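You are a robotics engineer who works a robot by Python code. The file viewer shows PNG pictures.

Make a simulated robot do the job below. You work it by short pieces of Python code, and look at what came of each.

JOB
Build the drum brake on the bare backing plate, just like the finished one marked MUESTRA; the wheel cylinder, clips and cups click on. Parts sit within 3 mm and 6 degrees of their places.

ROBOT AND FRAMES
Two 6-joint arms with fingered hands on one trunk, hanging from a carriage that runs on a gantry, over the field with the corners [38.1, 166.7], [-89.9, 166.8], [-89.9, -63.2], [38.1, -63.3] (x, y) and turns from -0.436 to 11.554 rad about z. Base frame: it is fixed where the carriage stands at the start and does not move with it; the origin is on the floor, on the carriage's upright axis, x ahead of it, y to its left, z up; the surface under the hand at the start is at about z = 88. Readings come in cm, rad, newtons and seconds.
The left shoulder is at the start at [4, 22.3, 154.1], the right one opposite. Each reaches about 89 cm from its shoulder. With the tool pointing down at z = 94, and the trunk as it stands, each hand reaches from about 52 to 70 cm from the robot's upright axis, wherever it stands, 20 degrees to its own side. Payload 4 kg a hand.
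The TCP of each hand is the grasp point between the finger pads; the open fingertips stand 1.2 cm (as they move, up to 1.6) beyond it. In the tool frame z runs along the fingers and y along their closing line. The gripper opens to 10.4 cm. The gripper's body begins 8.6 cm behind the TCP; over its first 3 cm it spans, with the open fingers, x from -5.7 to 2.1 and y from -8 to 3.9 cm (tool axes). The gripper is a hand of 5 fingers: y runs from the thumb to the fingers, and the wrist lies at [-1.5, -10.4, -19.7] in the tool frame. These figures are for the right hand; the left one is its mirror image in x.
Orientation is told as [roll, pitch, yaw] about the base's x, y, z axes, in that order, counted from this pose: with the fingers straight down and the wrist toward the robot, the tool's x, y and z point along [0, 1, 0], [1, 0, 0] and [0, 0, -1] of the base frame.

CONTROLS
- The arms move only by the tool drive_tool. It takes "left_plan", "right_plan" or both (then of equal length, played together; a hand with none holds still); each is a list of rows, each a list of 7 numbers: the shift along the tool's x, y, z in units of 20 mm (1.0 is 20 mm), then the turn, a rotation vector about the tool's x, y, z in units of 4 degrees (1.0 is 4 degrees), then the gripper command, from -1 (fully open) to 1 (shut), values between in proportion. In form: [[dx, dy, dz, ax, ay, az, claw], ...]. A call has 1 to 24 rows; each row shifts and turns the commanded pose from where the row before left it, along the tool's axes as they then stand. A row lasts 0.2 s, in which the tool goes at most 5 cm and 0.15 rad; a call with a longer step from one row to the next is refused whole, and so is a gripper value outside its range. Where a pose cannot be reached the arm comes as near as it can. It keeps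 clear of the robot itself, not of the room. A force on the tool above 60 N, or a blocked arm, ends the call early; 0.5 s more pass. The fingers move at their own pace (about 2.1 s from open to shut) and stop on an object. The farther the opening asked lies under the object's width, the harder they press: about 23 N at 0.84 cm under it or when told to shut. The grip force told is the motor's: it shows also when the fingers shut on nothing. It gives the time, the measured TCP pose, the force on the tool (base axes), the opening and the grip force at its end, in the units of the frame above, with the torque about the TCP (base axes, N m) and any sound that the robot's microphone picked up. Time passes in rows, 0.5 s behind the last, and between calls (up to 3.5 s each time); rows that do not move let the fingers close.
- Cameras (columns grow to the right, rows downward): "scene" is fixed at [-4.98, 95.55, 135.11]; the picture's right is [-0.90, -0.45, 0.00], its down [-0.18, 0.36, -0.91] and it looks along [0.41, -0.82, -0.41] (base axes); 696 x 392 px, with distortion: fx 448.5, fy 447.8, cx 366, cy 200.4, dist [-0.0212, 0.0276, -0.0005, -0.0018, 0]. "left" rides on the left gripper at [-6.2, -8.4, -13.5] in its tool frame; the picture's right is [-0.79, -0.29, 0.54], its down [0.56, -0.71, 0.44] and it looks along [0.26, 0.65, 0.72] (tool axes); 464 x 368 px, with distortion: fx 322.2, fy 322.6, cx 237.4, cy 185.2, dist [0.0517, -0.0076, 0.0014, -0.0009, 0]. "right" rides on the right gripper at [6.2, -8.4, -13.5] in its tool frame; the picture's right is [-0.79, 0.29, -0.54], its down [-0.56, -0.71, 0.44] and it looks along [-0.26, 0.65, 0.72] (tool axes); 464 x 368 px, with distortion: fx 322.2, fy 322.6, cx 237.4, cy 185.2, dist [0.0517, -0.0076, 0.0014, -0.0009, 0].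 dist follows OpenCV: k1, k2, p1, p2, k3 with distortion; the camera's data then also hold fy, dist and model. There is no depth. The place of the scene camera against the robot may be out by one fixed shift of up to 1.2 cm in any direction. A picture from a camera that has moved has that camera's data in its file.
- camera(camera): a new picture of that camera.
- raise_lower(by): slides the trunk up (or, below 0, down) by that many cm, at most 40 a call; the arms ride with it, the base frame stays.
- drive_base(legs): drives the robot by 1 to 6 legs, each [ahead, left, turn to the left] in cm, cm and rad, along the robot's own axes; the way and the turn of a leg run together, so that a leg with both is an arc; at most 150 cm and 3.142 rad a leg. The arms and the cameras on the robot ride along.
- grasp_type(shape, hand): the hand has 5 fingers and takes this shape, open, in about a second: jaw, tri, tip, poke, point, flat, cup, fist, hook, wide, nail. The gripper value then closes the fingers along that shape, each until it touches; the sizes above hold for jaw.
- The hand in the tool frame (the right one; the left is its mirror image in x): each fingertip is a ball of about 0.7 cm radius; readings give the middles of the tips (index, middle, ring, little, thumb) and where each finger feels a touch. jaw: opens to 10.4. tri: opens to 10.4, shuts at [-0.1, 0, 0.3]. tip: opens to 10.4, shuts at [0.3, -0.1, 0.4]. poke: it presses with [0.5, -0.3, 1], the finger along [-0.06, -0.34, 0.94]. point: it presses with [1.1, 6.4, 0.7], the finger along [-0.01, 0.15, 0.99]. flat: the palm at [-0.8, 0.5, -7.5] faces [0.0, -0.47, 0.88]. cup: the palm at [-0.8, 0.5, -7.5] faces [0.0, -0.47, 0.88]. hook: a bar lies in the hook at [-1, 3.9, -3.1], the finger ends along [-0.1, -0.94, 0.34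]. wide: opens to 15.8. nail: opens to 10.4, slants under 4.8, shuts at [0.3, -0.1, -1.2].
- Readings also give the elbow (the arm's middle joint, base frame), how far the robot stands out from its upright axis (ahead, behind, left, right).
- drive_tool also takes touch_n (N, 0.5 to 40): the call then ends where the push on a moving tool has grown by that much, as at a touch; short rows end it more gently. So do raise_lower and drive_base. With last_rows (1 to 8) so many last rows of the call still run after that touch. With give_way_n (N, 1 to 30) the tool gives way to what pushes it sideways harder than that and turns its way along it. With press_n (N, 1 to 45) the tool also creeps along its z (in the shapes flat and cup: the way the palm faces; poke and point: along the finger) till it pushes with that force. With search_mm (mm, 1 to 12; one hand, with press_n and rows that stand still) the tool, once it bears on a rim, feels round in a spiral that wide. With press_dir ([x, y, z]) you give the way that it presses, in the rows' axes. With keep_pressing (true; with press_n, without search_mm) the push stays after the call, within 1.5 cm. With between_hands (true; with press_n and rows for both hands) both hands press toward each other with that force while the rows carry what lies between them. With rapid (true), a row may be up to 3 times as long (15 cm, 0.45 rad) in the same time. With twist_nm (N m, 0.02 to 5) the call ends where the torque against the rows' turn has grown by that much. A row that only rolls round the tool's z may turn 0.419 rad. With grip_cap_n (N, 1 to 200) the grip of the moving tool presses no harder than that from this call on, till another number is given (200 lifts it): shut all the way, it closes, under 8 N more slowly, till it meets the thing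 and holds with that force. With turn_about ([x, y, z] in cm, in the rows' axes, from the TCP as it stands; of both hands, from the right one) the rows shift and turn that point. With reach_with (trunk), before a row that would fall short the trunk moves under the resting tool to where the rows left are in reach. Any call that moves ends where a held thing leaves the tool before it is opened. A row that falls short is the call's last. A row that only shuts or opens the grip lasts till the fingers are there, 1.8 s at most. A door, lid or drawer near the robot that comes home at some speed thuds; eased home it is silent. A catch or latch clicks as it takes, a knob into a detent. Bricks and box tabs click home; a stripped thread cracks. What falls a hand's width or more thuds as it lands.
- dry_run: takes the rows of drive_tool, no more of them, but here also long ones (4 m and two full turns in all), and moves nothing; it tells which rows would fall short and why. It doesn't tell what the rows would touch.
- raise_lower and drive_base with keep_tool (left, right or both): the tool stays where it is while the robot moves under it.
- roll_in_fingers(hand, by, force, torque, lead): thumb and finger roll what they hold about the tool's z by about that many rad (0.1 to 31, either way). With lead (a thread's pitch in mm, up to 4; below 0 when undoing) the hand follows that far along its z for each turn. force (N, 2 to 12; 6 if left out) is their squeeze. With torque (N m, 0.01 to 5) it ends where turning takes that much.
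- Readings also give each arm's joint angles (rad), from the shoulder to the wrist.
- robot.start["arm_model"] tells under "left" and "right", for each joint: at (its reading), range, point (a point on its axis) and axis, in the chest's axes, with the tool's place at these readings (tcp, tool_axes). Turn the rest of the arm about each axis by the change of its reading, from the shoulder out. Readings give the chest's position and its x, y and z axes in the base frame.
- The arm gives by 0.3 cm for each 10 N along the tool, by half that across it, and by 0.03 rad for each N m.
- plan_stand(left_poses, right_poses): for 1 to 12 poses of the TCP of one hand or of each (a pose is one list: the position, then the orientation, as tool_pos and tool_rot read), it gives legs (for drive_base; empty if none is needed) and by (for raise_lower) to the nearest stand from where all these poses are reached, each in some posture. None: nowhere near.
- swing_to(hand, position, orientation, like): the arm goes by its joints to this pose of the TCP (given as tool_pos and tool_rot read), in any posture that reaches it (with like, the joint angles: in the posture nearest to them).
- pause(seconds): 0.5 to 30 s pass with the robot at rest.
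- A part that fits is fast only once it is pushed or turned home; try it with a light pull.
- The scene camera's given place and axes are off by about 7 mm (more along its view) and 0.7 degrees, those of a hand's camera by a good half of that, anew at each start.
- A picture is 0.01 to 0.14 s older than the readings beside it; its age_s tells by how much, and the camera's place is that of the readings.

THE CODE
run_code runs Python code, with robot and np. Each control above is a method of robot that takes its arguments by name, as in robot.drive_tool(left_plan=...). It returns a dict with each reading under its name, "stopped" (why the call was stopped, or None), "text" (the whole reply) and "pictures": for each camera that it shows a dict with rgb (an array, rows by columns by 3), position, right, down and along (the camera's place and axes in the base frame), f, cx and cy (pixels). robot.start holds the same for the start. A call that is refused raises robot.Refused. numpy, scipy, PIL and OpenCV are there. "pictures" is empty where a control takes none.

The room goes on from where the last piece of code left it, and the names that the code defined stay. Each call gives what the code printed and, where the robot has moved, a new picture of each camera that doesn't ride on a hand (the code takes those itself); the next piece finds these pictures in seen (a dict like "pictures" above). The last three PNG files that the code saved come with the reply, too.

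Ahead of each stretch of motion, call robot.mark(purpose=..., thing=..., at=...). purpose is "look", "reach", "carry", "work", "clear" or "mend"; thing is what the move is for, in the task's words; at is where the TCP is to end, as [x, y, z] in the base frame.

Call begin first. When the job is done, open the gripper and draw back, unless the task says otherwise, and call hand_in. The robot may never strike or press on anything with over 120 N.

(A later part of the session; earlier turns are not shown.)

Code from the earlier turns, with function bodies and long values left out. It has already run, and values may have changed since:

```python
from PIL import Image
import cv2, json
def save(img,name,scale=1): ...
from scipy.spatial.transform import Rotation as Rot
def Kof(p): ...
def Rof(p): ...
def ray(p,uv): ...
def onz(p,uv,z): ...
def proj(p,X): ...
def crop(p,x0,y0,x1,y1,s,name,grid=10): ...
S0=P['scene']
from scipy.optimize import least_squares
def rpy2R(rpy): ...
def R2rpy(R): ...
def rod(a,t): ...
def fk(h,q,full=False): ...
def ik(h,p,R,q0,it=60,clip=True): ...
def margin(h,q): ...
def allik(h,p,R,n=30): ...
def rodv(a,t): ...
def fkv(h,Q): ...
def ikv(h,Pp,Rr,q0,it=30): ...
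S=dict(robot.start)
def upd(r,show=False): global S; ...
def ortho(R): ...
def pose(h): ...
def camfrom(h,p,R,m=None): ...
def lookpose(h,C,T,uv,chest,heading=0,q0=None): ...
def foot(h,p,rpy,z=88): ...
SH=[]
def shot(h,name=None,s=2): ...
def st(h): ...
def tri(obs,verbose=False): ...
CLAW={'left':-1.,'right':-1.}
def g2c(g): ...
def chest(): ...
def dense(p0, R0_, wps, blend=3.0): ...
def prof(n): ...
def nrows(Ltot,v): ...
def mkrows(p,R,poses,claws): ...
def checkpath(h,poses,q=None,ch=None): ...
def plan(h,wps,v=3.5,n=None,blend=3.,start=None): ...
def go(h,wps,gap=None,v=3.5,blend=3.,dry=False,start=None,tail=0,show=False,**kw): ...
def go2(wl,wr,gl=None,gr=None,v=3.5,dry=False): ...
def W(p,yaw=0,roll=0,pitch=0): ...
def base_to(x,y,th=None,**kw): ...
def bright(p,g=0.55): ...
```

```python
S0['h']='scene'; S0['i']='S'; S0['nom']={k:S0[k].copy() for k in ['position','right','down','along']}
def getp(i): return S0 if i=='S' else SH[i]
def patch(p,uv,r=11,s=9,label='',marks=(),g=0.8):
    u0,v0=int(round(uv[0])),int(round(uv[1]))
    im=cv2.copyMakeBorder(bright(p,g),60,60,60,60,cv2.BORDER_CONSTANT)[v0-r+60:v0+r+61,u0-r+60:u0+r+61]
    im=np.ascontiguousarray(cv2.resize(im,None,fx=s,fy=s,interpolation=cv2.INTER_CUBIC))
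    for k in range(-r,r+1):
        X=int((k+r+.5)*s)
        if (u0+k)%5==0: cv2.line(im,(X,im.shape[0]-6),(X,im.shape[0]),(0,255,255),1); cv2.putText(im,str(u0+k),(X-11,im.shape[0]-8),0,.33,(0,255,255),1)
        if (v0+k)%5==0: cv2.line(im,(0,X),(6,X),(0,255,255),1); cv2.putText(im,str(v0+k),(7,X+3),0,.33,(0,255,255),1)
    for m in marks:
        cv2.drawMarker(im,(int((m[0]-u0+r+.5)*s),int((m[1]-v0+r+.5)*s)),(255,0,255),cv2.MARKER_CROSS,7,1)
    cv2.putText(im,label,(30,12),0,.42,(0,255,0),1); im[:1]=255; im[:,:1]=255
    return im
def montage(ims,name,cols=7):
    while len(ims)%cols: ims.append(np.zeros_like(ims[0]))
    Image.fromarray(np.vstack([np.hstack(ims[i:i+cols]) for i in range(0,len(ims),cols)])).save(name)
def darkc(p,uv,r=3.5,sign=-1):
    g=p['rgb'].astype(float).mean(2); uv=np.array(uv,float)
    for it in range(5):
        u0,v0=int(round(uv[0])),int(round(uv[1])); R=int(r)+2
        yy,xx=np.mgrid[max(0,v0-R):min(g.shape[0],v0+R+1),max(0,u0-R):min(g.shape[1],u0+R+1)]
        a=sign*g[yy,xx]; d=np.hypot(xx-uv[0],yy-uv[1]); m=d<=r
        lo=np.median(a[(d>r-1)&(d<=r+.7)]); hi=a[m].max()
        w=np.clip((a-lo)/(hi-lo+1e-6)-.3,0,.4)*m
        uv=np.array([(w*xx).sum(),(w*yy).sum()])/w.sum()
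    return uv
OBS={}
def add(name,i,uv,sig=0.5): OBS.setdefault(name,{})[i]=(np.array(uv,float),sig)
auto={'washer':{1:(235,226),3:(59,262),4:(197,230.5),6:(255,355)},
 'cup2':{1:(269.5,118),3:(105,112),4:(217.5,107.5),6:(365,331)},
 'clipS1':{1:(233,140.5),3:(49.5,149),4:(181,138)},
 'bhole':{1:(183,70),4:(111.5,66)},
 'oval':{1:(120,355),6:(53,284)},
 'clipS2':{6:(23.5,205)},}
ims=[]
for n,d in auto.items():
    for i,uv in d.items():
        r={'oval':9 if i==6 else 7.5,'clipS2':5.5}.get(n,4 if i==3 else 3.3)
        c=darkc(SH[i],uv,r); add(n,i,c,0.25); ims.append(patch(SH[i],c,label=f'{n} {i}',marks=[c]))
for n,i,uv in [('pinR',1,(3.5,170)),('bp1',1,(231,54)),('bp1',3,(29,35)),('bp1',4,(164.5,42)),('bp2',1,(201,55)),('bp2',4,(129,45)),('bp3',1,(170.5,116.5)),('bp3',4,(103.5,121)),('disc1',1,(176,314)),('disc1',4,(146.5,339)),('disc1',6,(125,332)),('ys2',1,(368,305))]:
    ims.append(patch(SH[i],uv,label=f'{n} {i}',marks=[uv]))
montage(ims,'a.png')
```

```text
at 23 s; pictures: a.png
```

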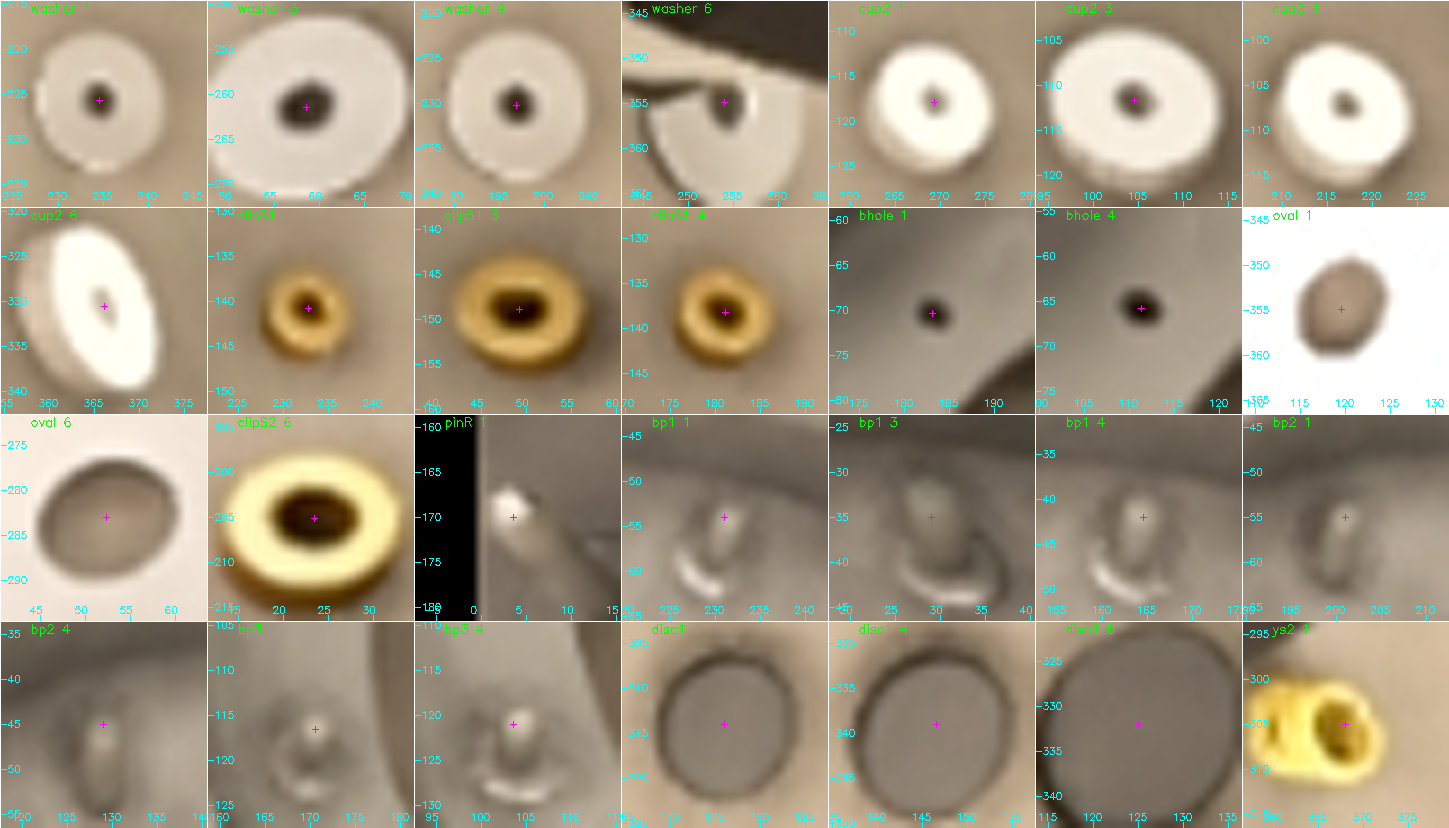

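```python
add('washer',6,(254.6,355.3),.6)
for n,d in {'disc1':{1:(176.3,314.2),4:(146.3,339.6),6:(125.5,332.3),'S':(477.3,183.3)},
 'pinR':{1:(2.8,168.2),6:(216.5,98.2),'S':(437.3,174)},
 'bp1':{1:(231.4,53.3),3:(28.7,32.5),4:(164.2,41.0)},'bp3':{1:(170.6,116.1),4:(104.0,120.6)},
 'hub':{6:(214.3,40.7),'S':(424.3,186.5)},'anchor':{6:(273.3,81.3),'S':(379.5,183)},'lev':{6:(178.3,61.5),'S':(447.5,189.5)},
 'stud1':{6:(231.3,78.3),'S':(397,204)},'stud2':{6:(232.7,92),'S':(401.6,199.3)},
 'washer':{'S':(433,174.5)},'cup2':{'S':(372,164.8)},'oval':{'S':(496.8,192.8)},'clipS2':{'S':(505.5,202.6)},'clipS1':{'S':(388.8,172.4)},
 'm_anchor':{0:(280.2,129.7),2:(356.2,245.2),'S':(190,219)},'m_pinBlue':{0:(255.3,176.3),2:(289,295.5),'S':(177.5,239)},'m_pinRed':{0:(334.3,111),2:(460,292),'S':(226.3,212)},
 'm_hub':{0:(317.3,169.3),'S':(232.5,224)},'m_cupR':{0:(398.5,109.7),'S':(266.5,206),5:(246.5,201)},'m_cupL':{0:(247.8,227.3),'S':(192,250.3)},
 'm_clipR':{0:(377,108),'S':(252.3,210)},'m_clipL':{0:(248.2,211),'S':(181,251)},'m_lev':{0:(384.7,173),'S':(267,227.5),5:(247.3,264.3)},'m_gR':{0:(425.7,193.3),'S':(287.7,231.5),5:(279.5,284)},'m_gL':{0:(320.3,267.3),'S':(248,259)},
 'gloop1':{5:(409,162),'S':(338,227.3)},'rloop1':{5:(417.5,309),'S':(348.2,263.8)}}.items():
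    for i,uv in d.items(): add(n,i,uv,0.5)
CAL={'left':np.zeros(6),'right':np.zeros(6),'scene':np.zeros(6)}
PT={}; ZP={}; TOOLOBS=[]; DP={}
def applycal(p,c,d=np.zeros(6)):
    n=p['nom']; Rc=ortho(np.array([n['right'],n['down'],n['along']])); pos=n['position']+Rc.T@c[:3]
    Rc=Rot.from_rotvec(c[3:]).as_matrix().T@Rc
    if d.any():
        Dr=Rot.from_rotvec(d[3:]).as_matrix(); pos=p['tp']+d[:3]+Dr@(pos-p['tp']); Rc=Rc@Dr.T
    return pos,Rc
def fastproj(p,pos,Rc,X):
    c=(X-pos)@Rc.T; x=c[...,0]/c[...,2]; y=c[...,1]/c[...,2]; k1,k2,p1,p2,k3=p['dist']; r2=x*x+y*y; f=1+k1*r2+k2*r2*r2
    return np.stack([p['f']*(x*f+2*p1*x*y+p2*(r2+2*x*x))+p['cx'],p['fy']*(y*f+p1*(r2+2*y*y)+2*p2*x*y)+p['cy']],-1)
def setcal(p):
    pos,Rc=applycal(p,CAL[p['h']],DP.get(p['i'],np.zeros(6))); p['position']=pos; p['right'],p['down'],p['along']=Rc
def ba(sp=0.05,sr=0.0012,verbose=True):
    names=[n for n in OBS if len(OBS[n])>=2]; ids=sorted({i for n in names for i in OBS[n]},key=str); hid=[i for i in ids if i!='S']
    X0=np.array([PT[n] if n in PT else tri([(getp(i),o[0]) for i,o in OBS[n].items()])[0] for n in names])
    x0=np.r_[CAL['left'],CAL['right'],CAL['scene'],np.concatenate([DP.get(i,np.zeros(6)) for i in hid]),X0.ravel()]
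    per={i:[(k,OBS[n][i]) for k,n in enumerate(names) if i in OBS[n]] for i in ids}
    arr={i:(np.array([k for k,_ in v]),np.array([o[0] for _,o in v]),np.array([o[1] for _,o in v])) for i,v in per.items()}
    def un(x): return dict(left=x[:6],right=x[6:12],scene=x[12:18]),{i:x[18+6*j:24+6*j] for j,i in enumerate(hid)},x[18+6*len(hid):].reshape(-1,3)
    def f(x):
        c,d,X=un(x); r=[]
        for i in ids:
            p=getp(i); pos,Rc=applycal(p,c[p['h']],d.get(i,np.zeros(6))); k,uv,sg=arr[i]
            r.append(((fastproj(p,pos,Rc,X[k])-uv)/sg[:,None]).ravel())
        for i,Xt,uv,sg in TOOLOBS:
            p=getp(i); pos,Rc=applycal(p,c[p['h']]); r.append((fastproj(p,pos,Rc,p['tp']+p['tR']@Xt)-uv)/sg)
        r+= [c[h]/np.r_[[.3]*3,[.006]*3] for h in ('left','right')]+[c['scene']/np.r_[[.8]*3,[.01]*3]]
        r+= [d[i]/np.r_[[sp]*3,[sr]*3] for i in hid]
        r.append(np.array([(X[names.index(n)][2]-z)/s for n,(z,s) in ZP.items() if n in names]))
        return np.concatenate(r)
    sol=least_squares(f,x0,loss='soft_l1',f_scale=2.,x_scale='jac'); c,d,X=un(sol.x)
    CAL.update({k:v.copy() for k,v in c.items()}); DP.update({k:v.copy() for k,v in d.items()}); PT.update({n:X[k].copy() for k,n in enumerate(names)})
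    for p in SH+[S0]: setcal(p)
    cov=np.linalg.inv(sol.jac.T@sol.jac); sd=np.sqrt(np.diag(cov)); sX=sd[18+6*len(hid):].reshape(-1,3)
    print('cost',round(sol.cost,1),'n',len(sol.fun)-len(x0))
    for j,h in enumerate(['left','right','scene']): print(h,CAL[h][:3].round(2),np.degrees(CAL[h][3:]).round(2),'+-',sd[6*j:6*j+3].round(2),np.degrees(sd[6*j+3:6*j+6]).round(2))
    if verbose:
        for k,n in enumerate(names):
            if verbose is True or any(n.startswith(v) for v in verbose): print(n,PT[n].round(2),'+-',sX[k].round(2),{i:(proj(getp(i),PT[n])-o[0]).round(1).tolist() for i,o in OBS[n].items()})
        print({i:(DP[i][:3].round(2).tolist(),np.degrees(DP[i][3:]).round(2).tolist()) for i in hid[-6:]})
ba()
```

```text
cost 13.9 n 66
left [0.1  0.32 0.08] [ 0.16 -0.04  0.11] +- [0.2  0.25 0.17] [0.25 0.24 0.19]
right [ 0.12  0.01 -0.48] [0.17 0.12 0.11] +- [0.19 0.13 0.21] [0.16 0.19 0.14]
scene [ 0.46 -0.2  -0.96] [-0.06  0.22 -0.17] +- [0.38 0.42 0.28] [0.22 0.18 0.25]
washer [ 31.77 -25.37  88.48] +- [0.07 0.1  0.3 ] {1: [-0.0, 0.0], 3: [0.0, -0.0], 4: [0.1, -0.1], 6: [-0.5, -0.2], 'S': [0.1, -0.3]}
cup2 [ 50.91 -23.03  89.03] +- [0.12 0.13 0.3 ] {1: [-0.0, -0.2], 3: [0.0, 0.1], 4: [0.0, 0.1], 6: [0.1, -0.0], 'S': [-0.1, 0.2]}
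clipS1 [ 43.56 -19.41  89.  ] +- [0.1  0.12 0.3 ] {1: [0.0, 0.1], 3: [-0.0, -0.0], 4: [-0.0, -0.1], 'S': [0.2, 0.1]}
bhole [49.69 -7.47 89.43] +- [1.2  0.38 1.7 ] {1: [0.0, 0.1], 4: [-0.0, -0.1]}
oval [ 11.73 -19.29  88.66] +- [0.07 0.11 0.3 ] {1: [0.0, -0.1], 6: [-0.1, -0.0], 'S': [-0.0, -0.2]}
clipS2 [  8.3  -12.91  88.96] +- [0.08 0.14 0.31] {6: [-0.0, -0.0], 'S': [-0.1, -0.0]}
disc1 [ 18.02 -23.15  88.82] +- [0.07 0.1  0.31] {1: [-0.1, -0.3], 4: [-0.2, 0.5], 6: [0.2, 0.2], 'S': [-0.2, 0.0]}
pinR [23.01 -0.79 98.2 ] +- [0.09 0.14 0.26] {1: [-0.1, 0.0], 6: [0.4, 0.1], 'S': [0.5, 0.3]}
bp1 [ 55.45 -12.64  91.9 ] +- [0.2  0.16 0.34] {1: [0.1, 0.3], 3: [0.0, -0.2], 4: [-0.2, -0.0]}
bp3 [40.18 -9.95 91.99] +- [1.03 0.34 2.  ] {1: [-0.0, -0.0], 4: [0.0, 0.0]}
hub [23.01  8.87 98.63] +- [0.12 0.2  0.25] {6: [-0.1, 0.0], 'S': [-0.1, -0.1]}
anchor [33.69  8.89 97.4 ] +- [0.13 0.19 0.25] {6: [0.3, -0.1], 'S': [0.3, 0.4]}
lev [18.97  4.24 96.9 ] +- [0.11 0.19 0.25] {6: [0.1, -0.0], 'S': [0.2, 0.1]}
stud1 [28.75 10.3  93.84] +- [0.13 0.19 0.25] {6: [-0.2, 0.0], 'S': [-0.2, -0.2]}
stud2 [28.75  7.46 93.84] +- [0.12 0.18 0.25] {6: [-0.0, 0.0], 'S': [-0.1, -0.1]}
m_anchor [58.68 41.82 97.25] +- [0.16 0.22 0.24] {0: [0.3, 0.1], 2: [-0.1, -0.1], 'S': [-0.2, -0.1]}
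m_pinBlue [55.33 48.06 96.8 ] +- [0.16 0.22 0.23] {0: [-0.4, -0.3], 2: [0.2, 0.3], 'S': [-0.2, -0.2]}
m_pinRed [55.32 35.56 96.79] +- [0.16 0.21 0.25] {0: [0.1, 0.0], 2: [-0.0, -0.0], 'S': [-0.0, 0.0]}
m_hub [47.97 41.72 98.57] +- [0.2  0.2  0.25] {0: [-0.0, -0.0], 'S': [0.1, 0.1]}
m_cupR [47.9  32.07 98.21] +- [0.2  0.21 0.24] {0: [-0.0, -0.2], 'S': [-0.2, 0.1], 5: [0.2, 0.2]}
m_cupL [47.93 51.51 98.2 ] +- [0.19 0.2  0.25] {0: [-0.0, -0.0], 'S': [0.0, 0.0]}
m_clipR [51.19 32.55 96.86] +- [0.23 0.24 0.27] {0: [0.0, 0.0], 'S': [-0.0, -0.0]}
m_clipL [51.17 51.01 96.88] +- [0.2  0.21 0.25] {0: [-0.3, -0.2], 'S': [0.3, 0.3]}
m_lev [43.92 37.17 96.72] +- [0.18 0.2  0.23] {0: [0.0, 0.1], 'S': [0.1, -0.0], 5: [-0.1, -0.1]}
m_gR [39.99 36.19 96.43] +- [0.17 0.2  0.22] {0: [-0.2, 0.2], 'S': [-0.2, -0.4], 5: [0.4, -0.1]}
m_gL [40.01 47.36 96.48] +- [0.17 0.19 0.25] {0: [0.0, 0.0], 'S': [-0.1, -0.1]}
gloop1 [40.23 17.24 88.39] +- [0.2  0.27 0.29] {5: [0.1, 0.0], 'S': [-0.2, -0.0]}
rloop1 [30.68 29.79 88.34] +- [0.16 0.22 0.25] {5: [-0.1, -0.0], 'S': [0.3, 0.0]}
{1: ([0.02, 0.03, -0.02], [0.02, -0.01, 0.0]), 2: ([-0.02, -0.0, -0.02], [-0.01, 0.01, 0.01]), 3: ([-0.01, -0.02, -0.01], [-0.02, 0.01, -0.01]), 4: ([-0.01, 0.01, 0.02], [0.01, 0.0, 0.01]), 5: ([-0.02, -0.03, -0.02], [-0.01, 0.01, -0.01]), 6: ([0.01, -0.02, 0.01], [0.0, -0.01, -0.01])}
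at 23 s; pictures: none, as the robot has not moved
```

```python
s1=shot('scene'); s1['nom']=S0['nom']; setcal(s1)
def draw(p,Xs,img=None,col=(255,0,255)):
    return proj(p,Xs)
def overlay(p,x0,y0,x1,y1,s,name,polys=(),pts=(),g=0.8,ret=False):
    im=np.ascontiguousarray(cv2.resize(bright(p,g)[y0:y1,x0:x1],None,fx=s,fy=s,interpolation=cv2.INTER_CUBIC))
    T=lambda X:((np.atleast_2d(proj(p,X))-[x0,y0]+.5)*s)
    cols=[(255,0,255),(0,255,255),(0,255,0),(255,255,0),(255,0,0),(80,160,255)]
    for k,pl in enumerate(polys): cv2.polylines(im,[(T(pl)*16).astype(np.int32)],False,cols[k%6],1,cv2.LINE_AA,4)
    for X in pts:
        u=T(X)[0]; cv2.drawMarker(im,(int(u[0]),int(u[1])),(255,0,255),cv2.MARKER_CROSS,9,1)
    gs=10 if s>=4 else 20
    for x in range((x0+gs-1)//gs*gs,x1,gs):
        X=int((x-x0+.5)*s); cv2.line(im,(X,0),(X,8),(0,255,255),1); cv2.putText(im,str(x),(X-12,20),0,0.36,(0,255,255),1)
    for y in range((y0+gs-1)//gs*gs,y1,gs):
        Y=int((y-y0+.5)*s); cv2.line(im,(0,Y),(8,Y),(0,255,255),1); cv2.putText(im,str(y),(10,Y+4),0,0.36,(0,255,255),1)
    if ret: return im
    Image.fromarray(im).save(name)
def circ(c,r,n=48,z=None):
    a=np.linspace(0,2*np.pi,n+1); c=np.array(c,float); return np.c_[c[0]+r*np.cos(a),c[1]+r*np.sin(a),np.full(n+1,c[2] if z is None else z)]
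p,R=SH[5]['tp'],SH[5]['tR']
grid=[[p+R@np.array([-.4,y,z]) for z in (0,-12)] for y in range(-8,9,2)]+[[p+R@np.array([-.4,y,z]) for y in (-8,8)] for z in range(0,-13,-2)]
overlay(s1,250,60,350,155,10,'a.png',polys=[],pts=[p+R@np.array([-.4,y,z]) for y in range(-8,9,2) for z in range(0,-13,-2)])
C0=np.array([23.0,8.86])
overlay(SH[6],30,0,290,175,5,'b.png',polys=[circ([*C0,93.2],13.4),circ([*C0,93.2],12.3),circ([*C0,92.7],13.4)])
for z in (89.5,90,90.5): print(z,onz(SH[6],[(62,125.5),(112,113)],z).round(2).tolist(),onz(S0,[(497.3,209.5)],z).round(2))
```

```text
shot 7 scene
89.5 [[9.57, -3.68, 89.5], [14.07, 0.2, 89.5]] [ 9.14 -6.54 89.5 ]
90 [[9.55, -4.08, 90.0], [13.98, -0.27, 90.0]] [ 8.98 -5.43 90.  ]
90.5 [[9.54, -4.48, 90.5], [13.88, -0.74, 90.5]] [ 8.82 -4.32 90.5 ]
at 23 s; pictures: a.png, b.png
```

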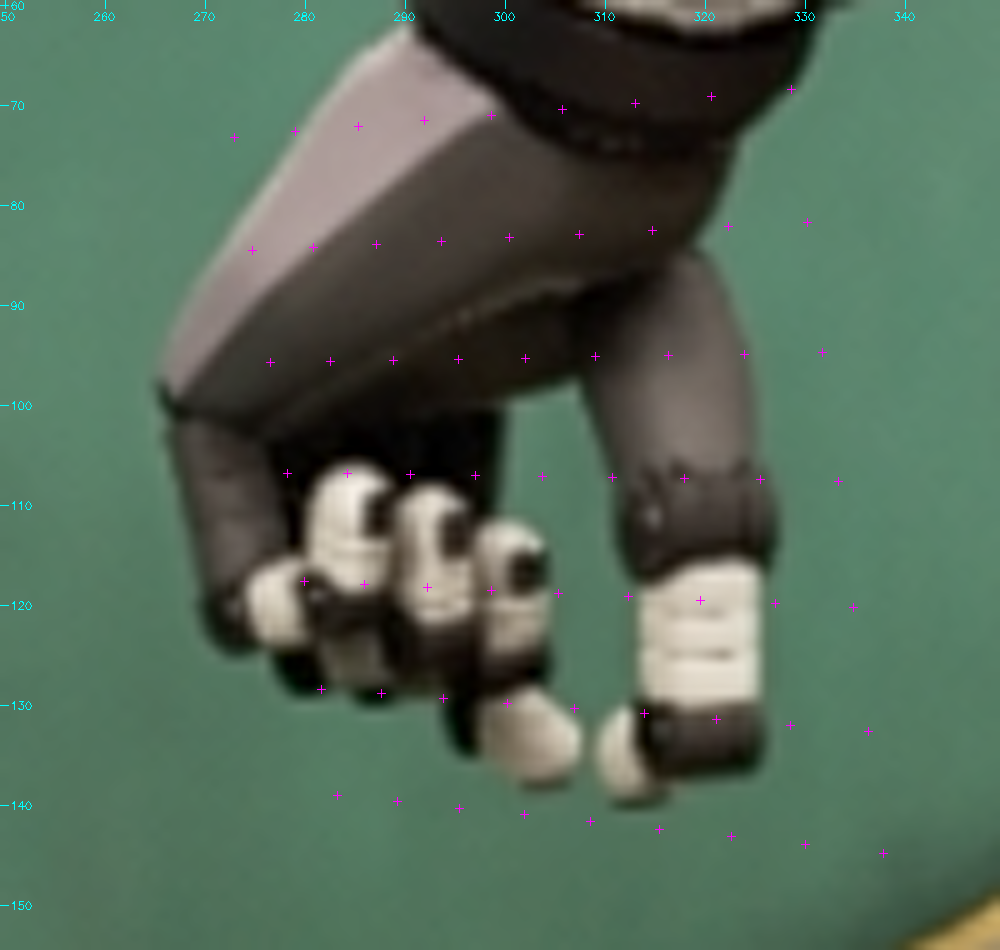

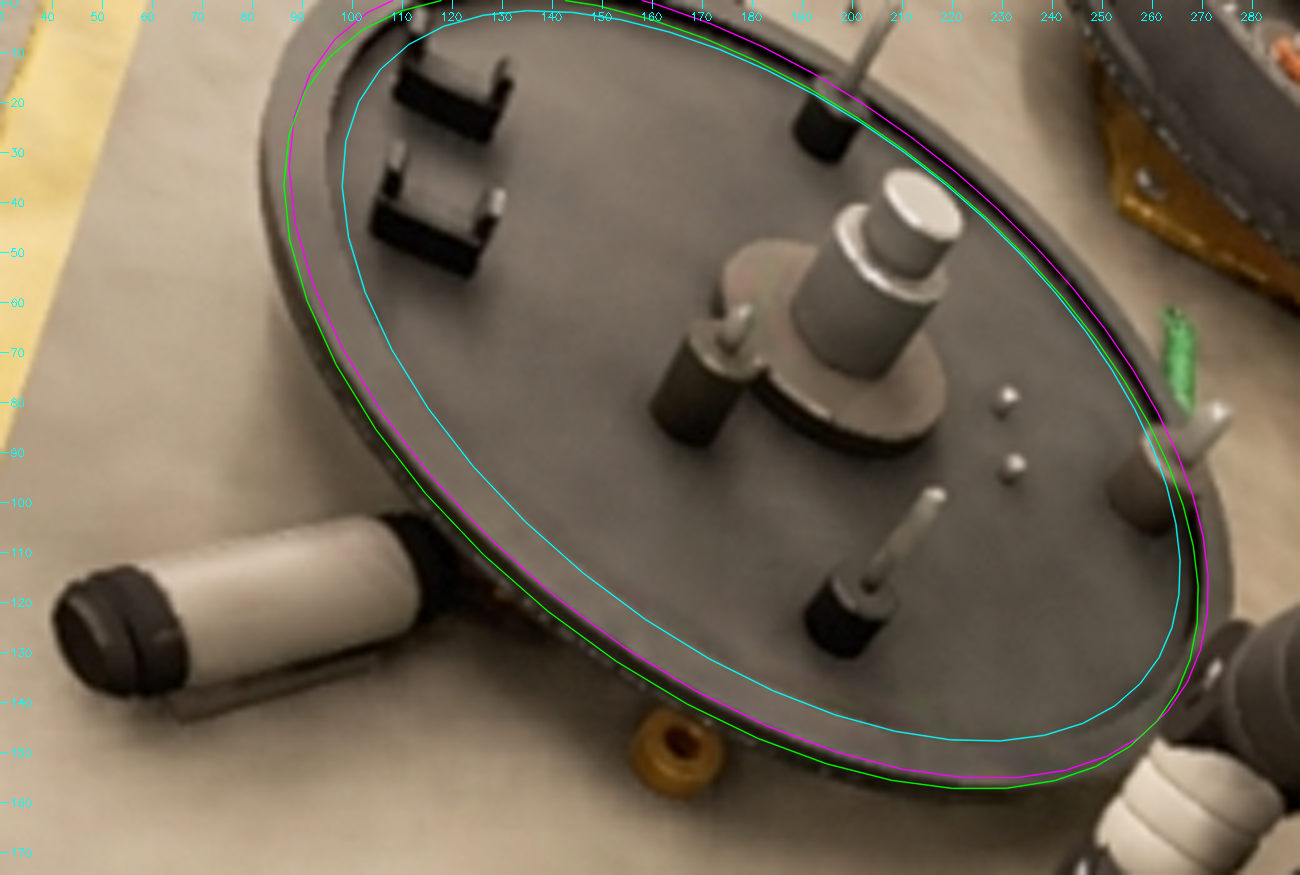

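```python
CM=np.array([47.95,41.8])
def handmask(p):
    m=np.zeros((368,464),np.uint8)
    if p['h']=='scene': return np.zeros((392,696),np.uint8)
    poly=np.array([(464,124),(365,92),(320,105),(265,128),(228,170),(228,222),(262,240),(218,260),(204,345),(305,368),(380,300),(410,345),(464,368)])
    if p['h']=='left': poly[:,0]=468-poly[:,0]
    cv2.fillPoly(m,[poly],1); return m
gx,gy=np.meshgrid(np.arange(4,66,.2),np.arange(-57,73,.2),indexing='ij'); G=np.c_[gx.ravel(),gy.ravel(),np.full(gx.size,88.3)]
def vis(p):
    pos=p['position']; c=(G-pos)@Rof(p).T; uv=fastproj(p,pos,Rof(p),G); m=handmask(p); H_,W_=m.shape
    ok=(c[:,2]>1)&(np.hypot(c[:,0],c[:,1])<1.2*c[:,2])&(uv[:,0]>0)&(uv[:,0]<W_-1)&(uv[:,1]>0)&(uv[:,1]<H_-1)
    ui=np.clip(uv,0,[W_-1,H_-1]).astype(int); ok&=m[ui[:,1],ui[:,0]]==0
    for cc,r,z in [(C0,14,92.6),(C0,14,93.5),(CM,14,92.6),(CM,14,93.5),(CM,12.5,97)]:
        t=(z-88.3)/(pos[2]-88.3); X=G[:,:2]+(pos[:2]-G[:,:2])*t; ok&=np.linalg.norm(X-cc,axis=1)>r
    return ok,uv,np.linalg.norm(G-pos,axis=1)
def topmap(shots,name):
    out=np.zeros((len(G),3),np.uint8); out[:]=(255,0,255); best=np.full(len(G),1e9)
    for p in shots:
        ok,uv,d=vis(p); d=d**2/(p['position'][2]-88)/p['f']; sel=ok&(d<best); best[sel]=d[sel]
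        im=cv2.remap(p['rgb'],uv[:,0].reshape(gx.shape).astype(np.float32),uv[:,1].reshape(gx.shape).astype(np.float32),cv2.INTER_CUBIC).reshape(-1,3); out[sel]=im[sel]
    im=cv2.resize(out.reshape(*gx.shape,3)[::-1,::-1],None,fx=2.4,fy=2.4,interpolation=cv2.INTER_LINEAR)
    T=lambda x,y:(int((72.9-y)*12),int((65.9-x)*12))
    for y in range(-50,71,10): cv2.putText(im,str(y),T(5,y+1),0,.45,(0,255,255),1); cv2.line(im,T(4,y),T(4.7,y),(0,255,255))
    for x in range(10,66,10): cv2.putText(im,str(x),T(x,72),0,.45,(0,255,255),1)
    for cc in (C0,CM): cv2.circle(im,T(*cc),14*12,(0,255,0),1); cv2.rectangle(im,T(*(cc-8)),T(*(cc+8)),(0,255,0),1)
    Image.fromarray(im).save(name)
topmap([S0]+[p for p in SH if p['h']!='scene'],'a.png')
```

```text
at 23 s; pictures: a.png
```

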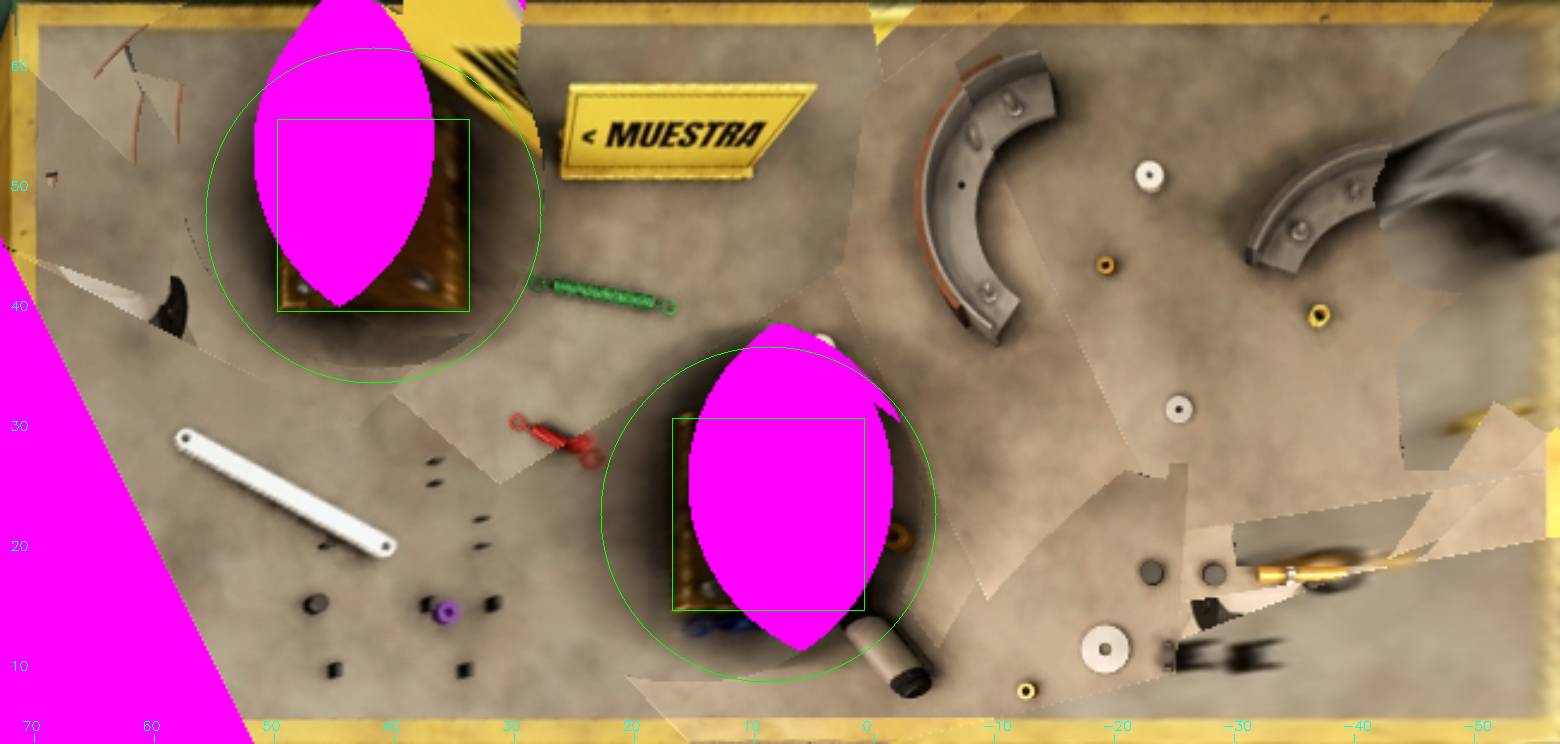

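```python
_shot0=shot
def shot(h,name=None,s=2):
    p=_shot0(h,name,s)
    if h=='scene': p['nom']=S0['nom']
    setcal(p); return p
robot.mark(purpose='reach',thing='wheel cylinder',at=[10.6,-3.2,90.2])
base_to(-22,36)
b=shot('right','r0.png',2.5)
upd(robot.grasp_type(shape='tri',hand='right')); CLAW['right']=-1
print(foot('left',(16,70,113),(0,0.1,-1.0)))
go2([W((16,70,113),-1.0,0,0.1)],[W((10.3,-3.5,99.5),np.radians(-49))],gr=4.6)
st('left');st('right'); print(S['right_fingertips'])
a=shot('left','l.png',2.5); b=shot('right','r.png',2.5)
```

```text
shot 8 right
([7.0, 72.5, 127.2], [[3.0, 32.0], [41.0, 13.0], [33.0, 64.0], [22.0, 78.0], [7.0, 75.0], [5.0, 57.0]])
left 20 {'margin': 0.25, 'err': 0.0, 'dq': 0.08, 'q': array([-0.16,  0.81,  0.  ,  2.14,  1.12, -1.35, -0.58])}
right 20 {'margin': 0.48, 'err': 0.0, 'dq': 0.14, 'q': array([-0.41,  0.17,  0.  ,  1.89, -0.4 , -1.11,  1.07])}
left pos [16.05, 70.07, 113.08] rot [0.003, 0.099, -1.001] F [1.0, 0.0, 0.4] T [0.02, 0.01, 0.01] gap 2.48 grip 0.1 q [-0.162, 0.815, 0.0, 2.145, 1.127, -1.346, -0.583] base [-21.64, 35.78, -0.003] chest [-22.09, 35.67, 154.13] t 30.8
right pos [10.21, -3.65, 99.64] rot [0.001, 0.001, -0.859] F [-0.1, -0.7, -0.6] T [0.01, 0.02, 0.01] gap 4.6 grip 0.1 q [-0.408, 0.178, 0.0, 1.894, -0.393, -1.115, 1.07] base [-21.64, 35.78, -0.003] chest [-22.09, 35.67, 154.13] t 30.8
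[[0.82, 3.04, 0.39], [-0.98, 2.96, 0.43], [-2.56, -0.67, -5.49], [-4.16, -0.99, -6.17], [-0.07, -3.14, 0.36]]
shot 9 left
shot 10 right
at 31 s; pictures: scene, r0.png, l.png, r.png
```

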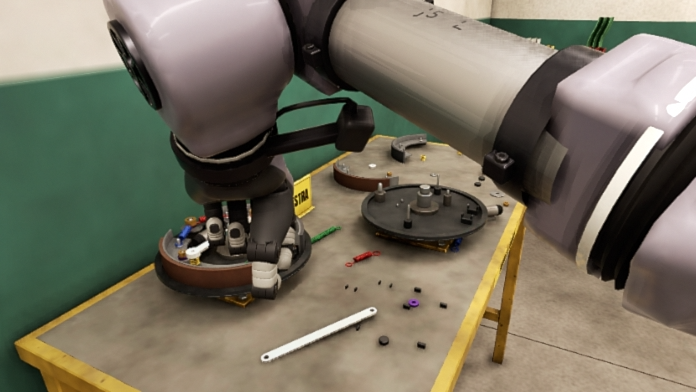

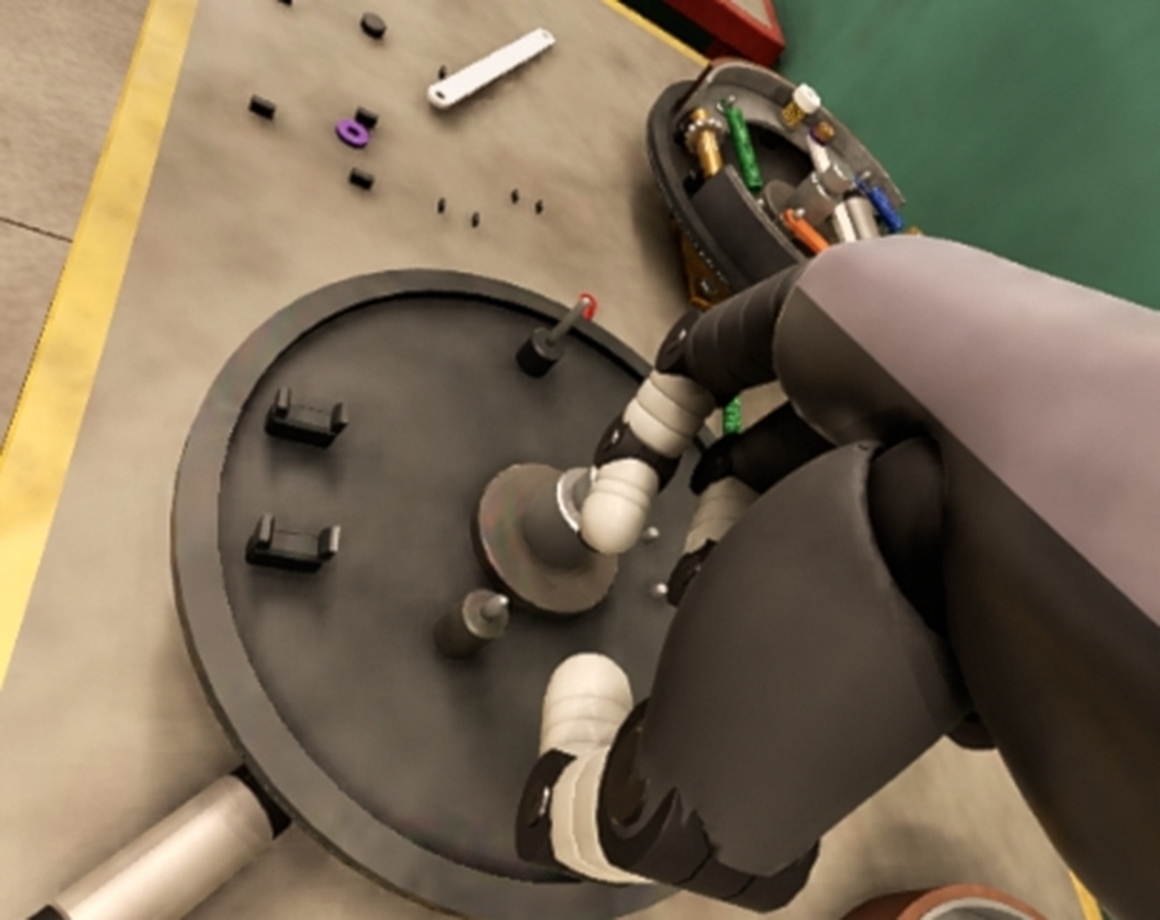

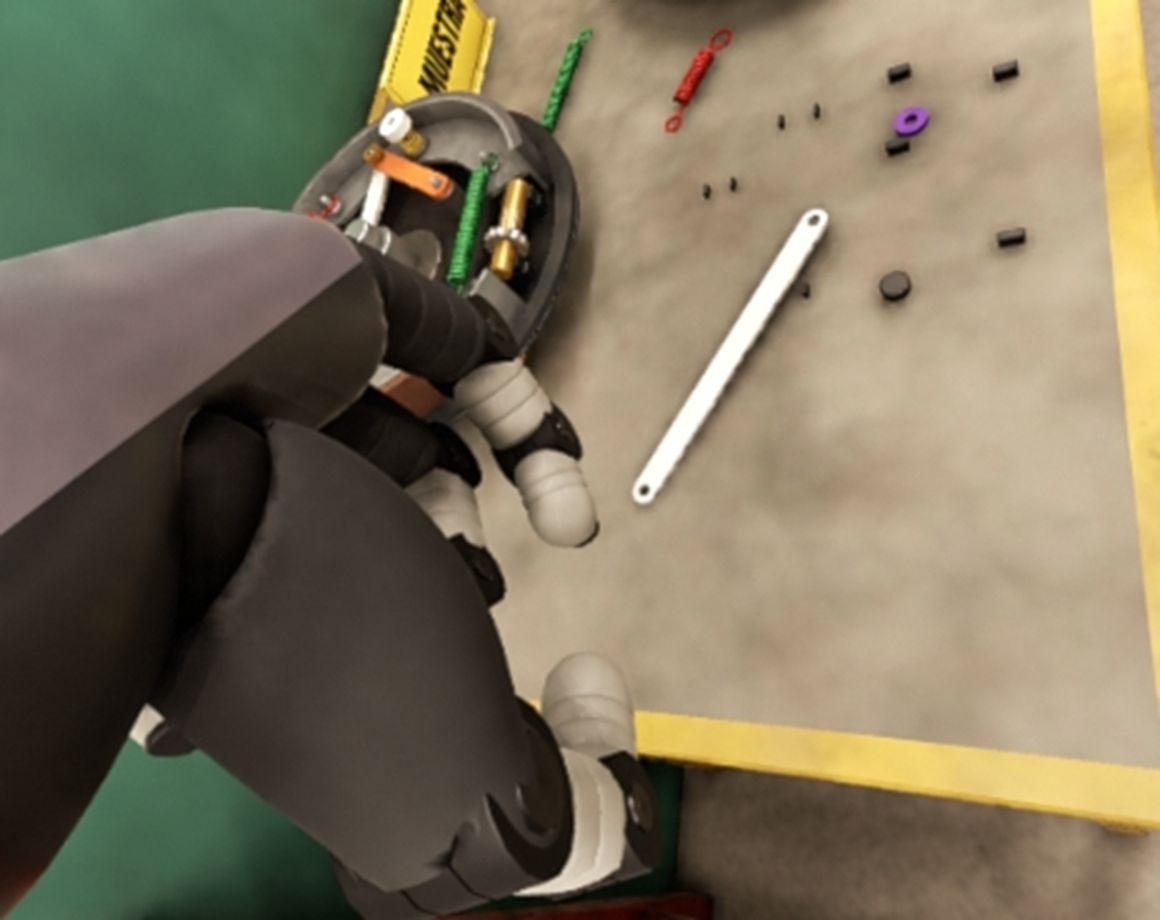

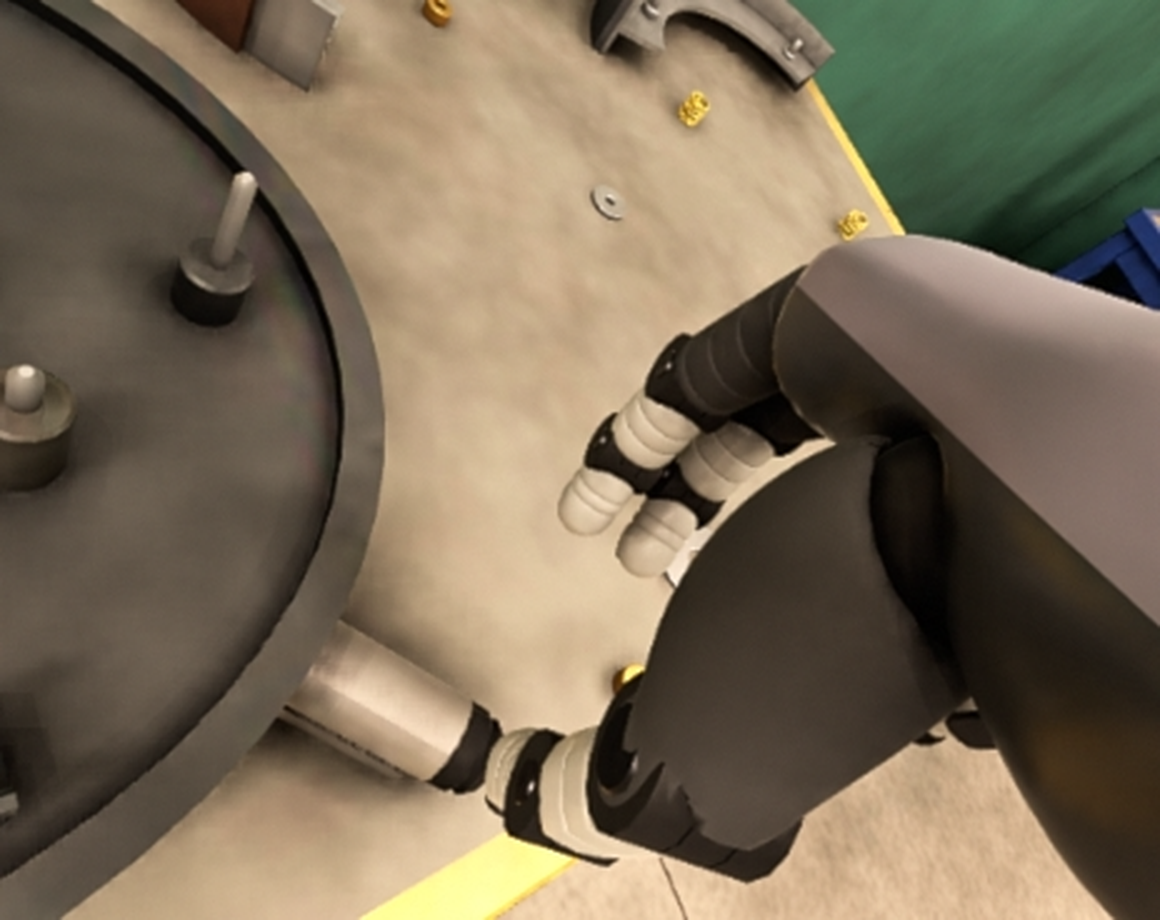

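```python
ims=[]
def pp(n,i,uv=None,r=11,s=9):
    p=getp(i); u=proj(p,PT[n]) if uv is None else np.array(uv,float)
    return patch(p,u,r=r,s=s,label=f'{n} {i}',marks=[u])
for n,i in [('pinR',10),('lev',10),('washer',10),('clipS1',10),('lev',8),('stud1',8),('stud2',8),('m_cupL',8),('m_gL',8),('m_cupR',9),('m_lev',9),('rloop1',9),('gloop1',9),('m_clipR',9),('m_gR',9)]: ims.append(pp(n,i))
for n,i,uv in [('pinL',8,(235,119)),('pinL','S',(408,204.5)),('sA',8,(218.5,13.5)),('sB',8,(174,38)),('sA',9,(257.5,196)),('sB',9,(325.5,87.5)),('sA','S',(266,356.5)),('sB','S',(371.5,310)),('purple',8,(141,53)),('purple',9,(364.5,48)),('purple','S',(413,301.5)),('dp1',10,(262,3)),('dp3',10,(319,17.5))]: ims.append(pp(n,i,uv))
montage(ims,'a.png')
```

```text
at 31 s; pictures: a.png
```

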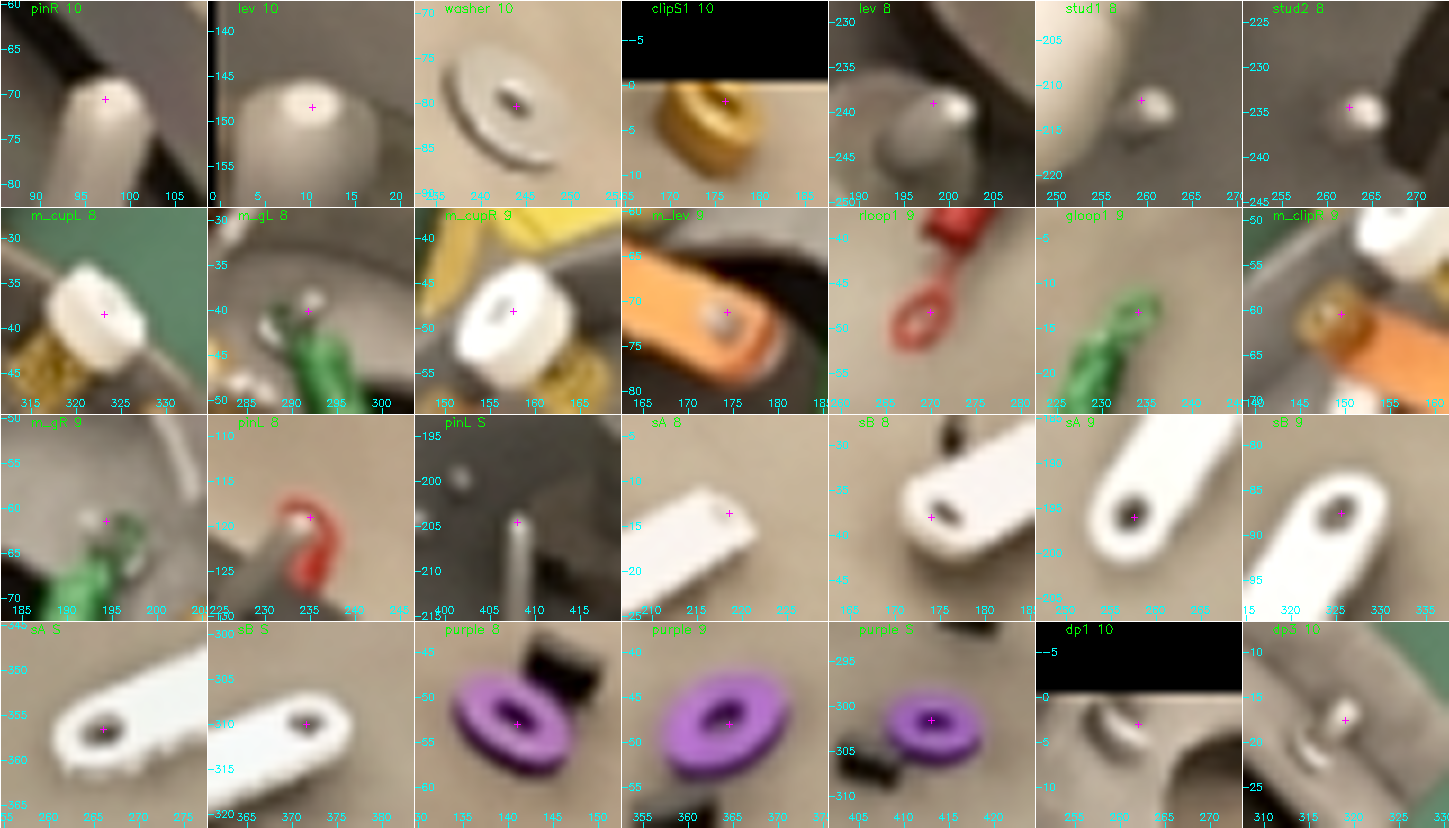

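```python
for n,i,uv,sg in [('pinR',10,(97.6,70.3),.6),('lev',10,(10.4,148.0),.6),('washer',10,(243.5,79.8),.3),('lev',8,(200.8,239.3),.5),('stud1',8,(261,212),.5),('stud2',8,(264.3,234.8),.5),('m_gL',8,(292.3,38.8),.5),
 ('m_cupR',9,(156.2,48.2),.5),('m_lev',9,(172.8,71.2),.5),('rloop1',9,(269.0,49.0),.5),('gloop1',9,(233.7,13.6),.6),('m_gR',9,(192.3,61.1),.5),('pinL',8,(234,119.4),.6),('pinL','S',(408,204.5),.5),
 ('sA',8,(217.6,13.5),.5),('sB',8,(175.6,37.6),.4),('sA',9,(257.2,195.7),.3),('sB',9,(325.1,87.4),.3),('sA','S',(265.7,356.5),.4),('sB','S',(371.4,309.9),.4),('purple',8,(140.8,52.2),.4),('purple',9,(364.1,47.4),.3),('purple','S',(413,301.5),.4)]: add(n,i,uv,sg)
ba()
crop(bright(SH[10]),100,235,215,330,10,'a.png')
crop(bright(SH[8]),0,295,130,368,10,'b.png')
```

```text
cost 22.4 n 100
left [-0.05  0.15  0.12] [0.13 0.07 0.12] +- [0.15 0.16 0.13] [0.15 0.17 0.14]
right [ 0.01 -0.06 -0.46] [0.03 0.3  0.28] +- [0.15 0.1  0.14] [0.1  0.13 0.09]
scene [ 0.32 -0.49 -0.98] [-0.17  0.27 -0.05] +- [0.24 0.29 0.15] [0.14 0.12 0.15]
washer [ 31.77 -25.38  88.48] +- [0.05 0.06 0.17] {1: [-0.0, -0.1], 3: [0.0, 0.1], 4: [0.1, -0.1], 6: [-0.3, -0.3], 'S': [0.1, -0.4], 10: [0.0, 0.1]}
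cup2 [ 50.91 -23.13  89.04] +- [0.1  0.08 0.19] {1: [-0.0, -0.2], 3: [0.1, 0.1], 4: [0.0, 0.1], 6: [0.0, -0.1], 'S': [0.1, 0.2]}
clipS1 [ 43.58 -19.48  88.98] +- [0.08 0.07 0.19] {1: [0.0, 0.1], 3: [-0.0, 0.0], 4: [-0.0, -0.1], 'S': [0.2, 0.1]}
bhole [49.92 -7.52 89.16] +- [1.19 0.34 1.66] {1: [0.0, 0.1], 4: [-0.0, -0.1]}
oval [ 11.74 -19.23  88.66] +- [0.05 0.06 0.2 ] {1: [-0.0, -0.0], 6: [-0.0, 0.0], 'S': [-0.0, -0.2]}
clipS2 [  8.34 -12.85  88.97] +- [0.05 0.09 0.22] {6: [-0.0, -0.0], 'S': [-0.2, -0.0]}
disc1 [ 18.02 -23.11  88.8 ] +- [0.06 0.06 0.21] {1: [-0.2, -0.4], 4: [-0.2, 0.6], 6: [0.3, 0.3], 'S': [-0.2, 0.1]}
pinR [23.06 -0.81 98.22] +- [0.05 0.06 0.17] {1: [-0.1, 0.3], 6: [0.3, 0.1], 'S': [0.5, 0.4], 10: [-0.1, -0.2]}
bp1 [ 55.5  -12.76  91.85] +- [0.18 0.1  0.25] {1: [0.1, 0.3], 3: [0.0, -0.2], 4: [-0.2, 0.0]}
bp3 [40.36 -9.96 91.73] +- [1.03 0.31 1.98] {1: [-0.0, -0.1], 4: [0.0, 0.0]}
hub [23.1   8.8  98.67] +- [0.08 0.14 0.18] {6: [-0.1, 0.0], 'S': [-0.2, -0.1]}
anchor [33.78  8.8  97.44] +- [0.1  0.13 0.18] {6: [0.3, -0.1], 'S': [0.3, 0.4]}
lev [19.07  4.23 96.93] +- [0.05 0.05 0.17] {6: [0.2, -0.0], 'S': [-0.0, 0.1], 10: [0.0, -0.2], 8: [-0.3, -0.0]}
stud1 [28.86 10.22 93.89] +- [0.09 0.09 0.18] {6: [-0.2, 0.0], 'S': [-0.3, -0.3], 8: [-0.1, -0.0]}
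stud2 [28.85  7.38 93.89] +- [0.08 0.09 0.18] {6: [0.1, 0.0], 'S': [-0.1, -0.2], 8: [-0.1, -0.0]}
m_anchor [58.75 41.79 97.44] +- [0.1  0.11 0.16] {0: [0.2, 0.1], 2: [-0.1, -0.1], 'S': [-0.1, -0.1]}
m_pinBlue [55.41 48.03 96.98] +- [0.09 0.11 0.15] {0: [-0.5, -0.2], 2: [0.2, 0.3], 'S': [-0.1, -0.1]}
m_pinRed [55.39 35.56 96.99] +- [0.11 0.11 0.16] {0: [-0.0, 0.0], 2: [0.0, 0.0], 'S': [-0.0, -0.1]}
m_hub [48.08 41.69 98.74] +- [0.14 0.11 0.19] {0: [-0.0, -0.0], 'S': [0.1, 0.1]}
m_cupR [48.03 32.04 98.35] +- [0.11 0.11 0.16] {0: [0.0, -0.2], 'S': [-0.3, 0.1], 5: [0.0, 0.1], 9: [0.1, -0.1]}
m_cupL [48.05 51.47 98.37] +- [0.12 0.11 0.18] {0: [-0.1, -0.1], 'S': [0.1, 0.1]}
m_clipR [51.3  32.53 97.02] +- [0.18 0.14 0.22] {0: [0.1, 0.0], 'S': [-0.1, -0.1]}
m_clipL [51.28 50.97 97.05] +- [0.14 0.11 0.19] {0: [-0.3, -0.3], 'S': [0.4, 0.4]}
m_lev [44.06 37.14 96.87] +- [0.09 0.11 0.16] {0: [0.1, 0.1], 'S': [-0.0, -0.1], 5: [-0.2, -0.1], 9: [0.2, 0.0]}
m_gR [40.12 36.16 96.63] +- [0.09 0.11 0.16] {0: [-0.2, -0.0], 'S': [-0.2, -0.7], 5: [0.2, -0.0], 9: [0.6, 0.2]}
m_gL [40.12 47.34 96.67] +- [0.1  0.1  0.17] {0: [-0.0, 0.1], 'S': [-0.0, -0.2], 8: [0.1, 0.1]}
gloop1 [40.37 17.18 88.4 ] +- [0.12 0.16 0.21] {5: [0.2, 0.1], 'S': [-0.3, 0.2], 9: [-0.5, -0.1]}
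rloop1 [30.82 29.77 88.38] +- [0.09 0.13 0.17] {5: [-0.1, -0.0], 'S': [0.2, 0.2], 9: [-0.0, -0.2]}
pinL [23.06 18.51 98.26] +- [0.09 0.11 0.18] {8: [0.1, -0.0], 'S': [0.1, 0.1]}
sA [29.42 57.63 88.74] +- [0.11 0.1  0.18] {8: [0.4, -0.0], 9: [0.2, -0.1], 'S': [-0.2, 0.0]}
sB [19.96 41.86 89.45] +- [0.09 0.11 0.17] {8: [0.0, 0.0], 9: [0.0, 0.2], 'S': [0.1, -0.3]}
purple [14.93 35.78 88.6 ] +- [0.08 0.11 0.18] {8: [-0.2, -0.1], 9: [-0.2, -0.1], 'S': [0.2, 0.3]}
{3: ([-0.03, -0.04, -0.0], [-0.03, 0.03, -0.0]), 4: ([-0.01, 0.01, 0.03], [0.01, -0.0, 0.01]), 5: ([-0.01, 0.0, -0.0], [0.0, 0.01, -0.01]), 6: ([0.05, -0.02, 0.02], [0.01, -0.02, 0.0]), 8: ([-0.04, 0.0, -0.02], [0.01, 0.02, -0.01]), 9: ([-0.01, -0.01, -0.03], [0.0, 0.03, -0.0])}
at 31 s; pictures: a.png, b.png
```

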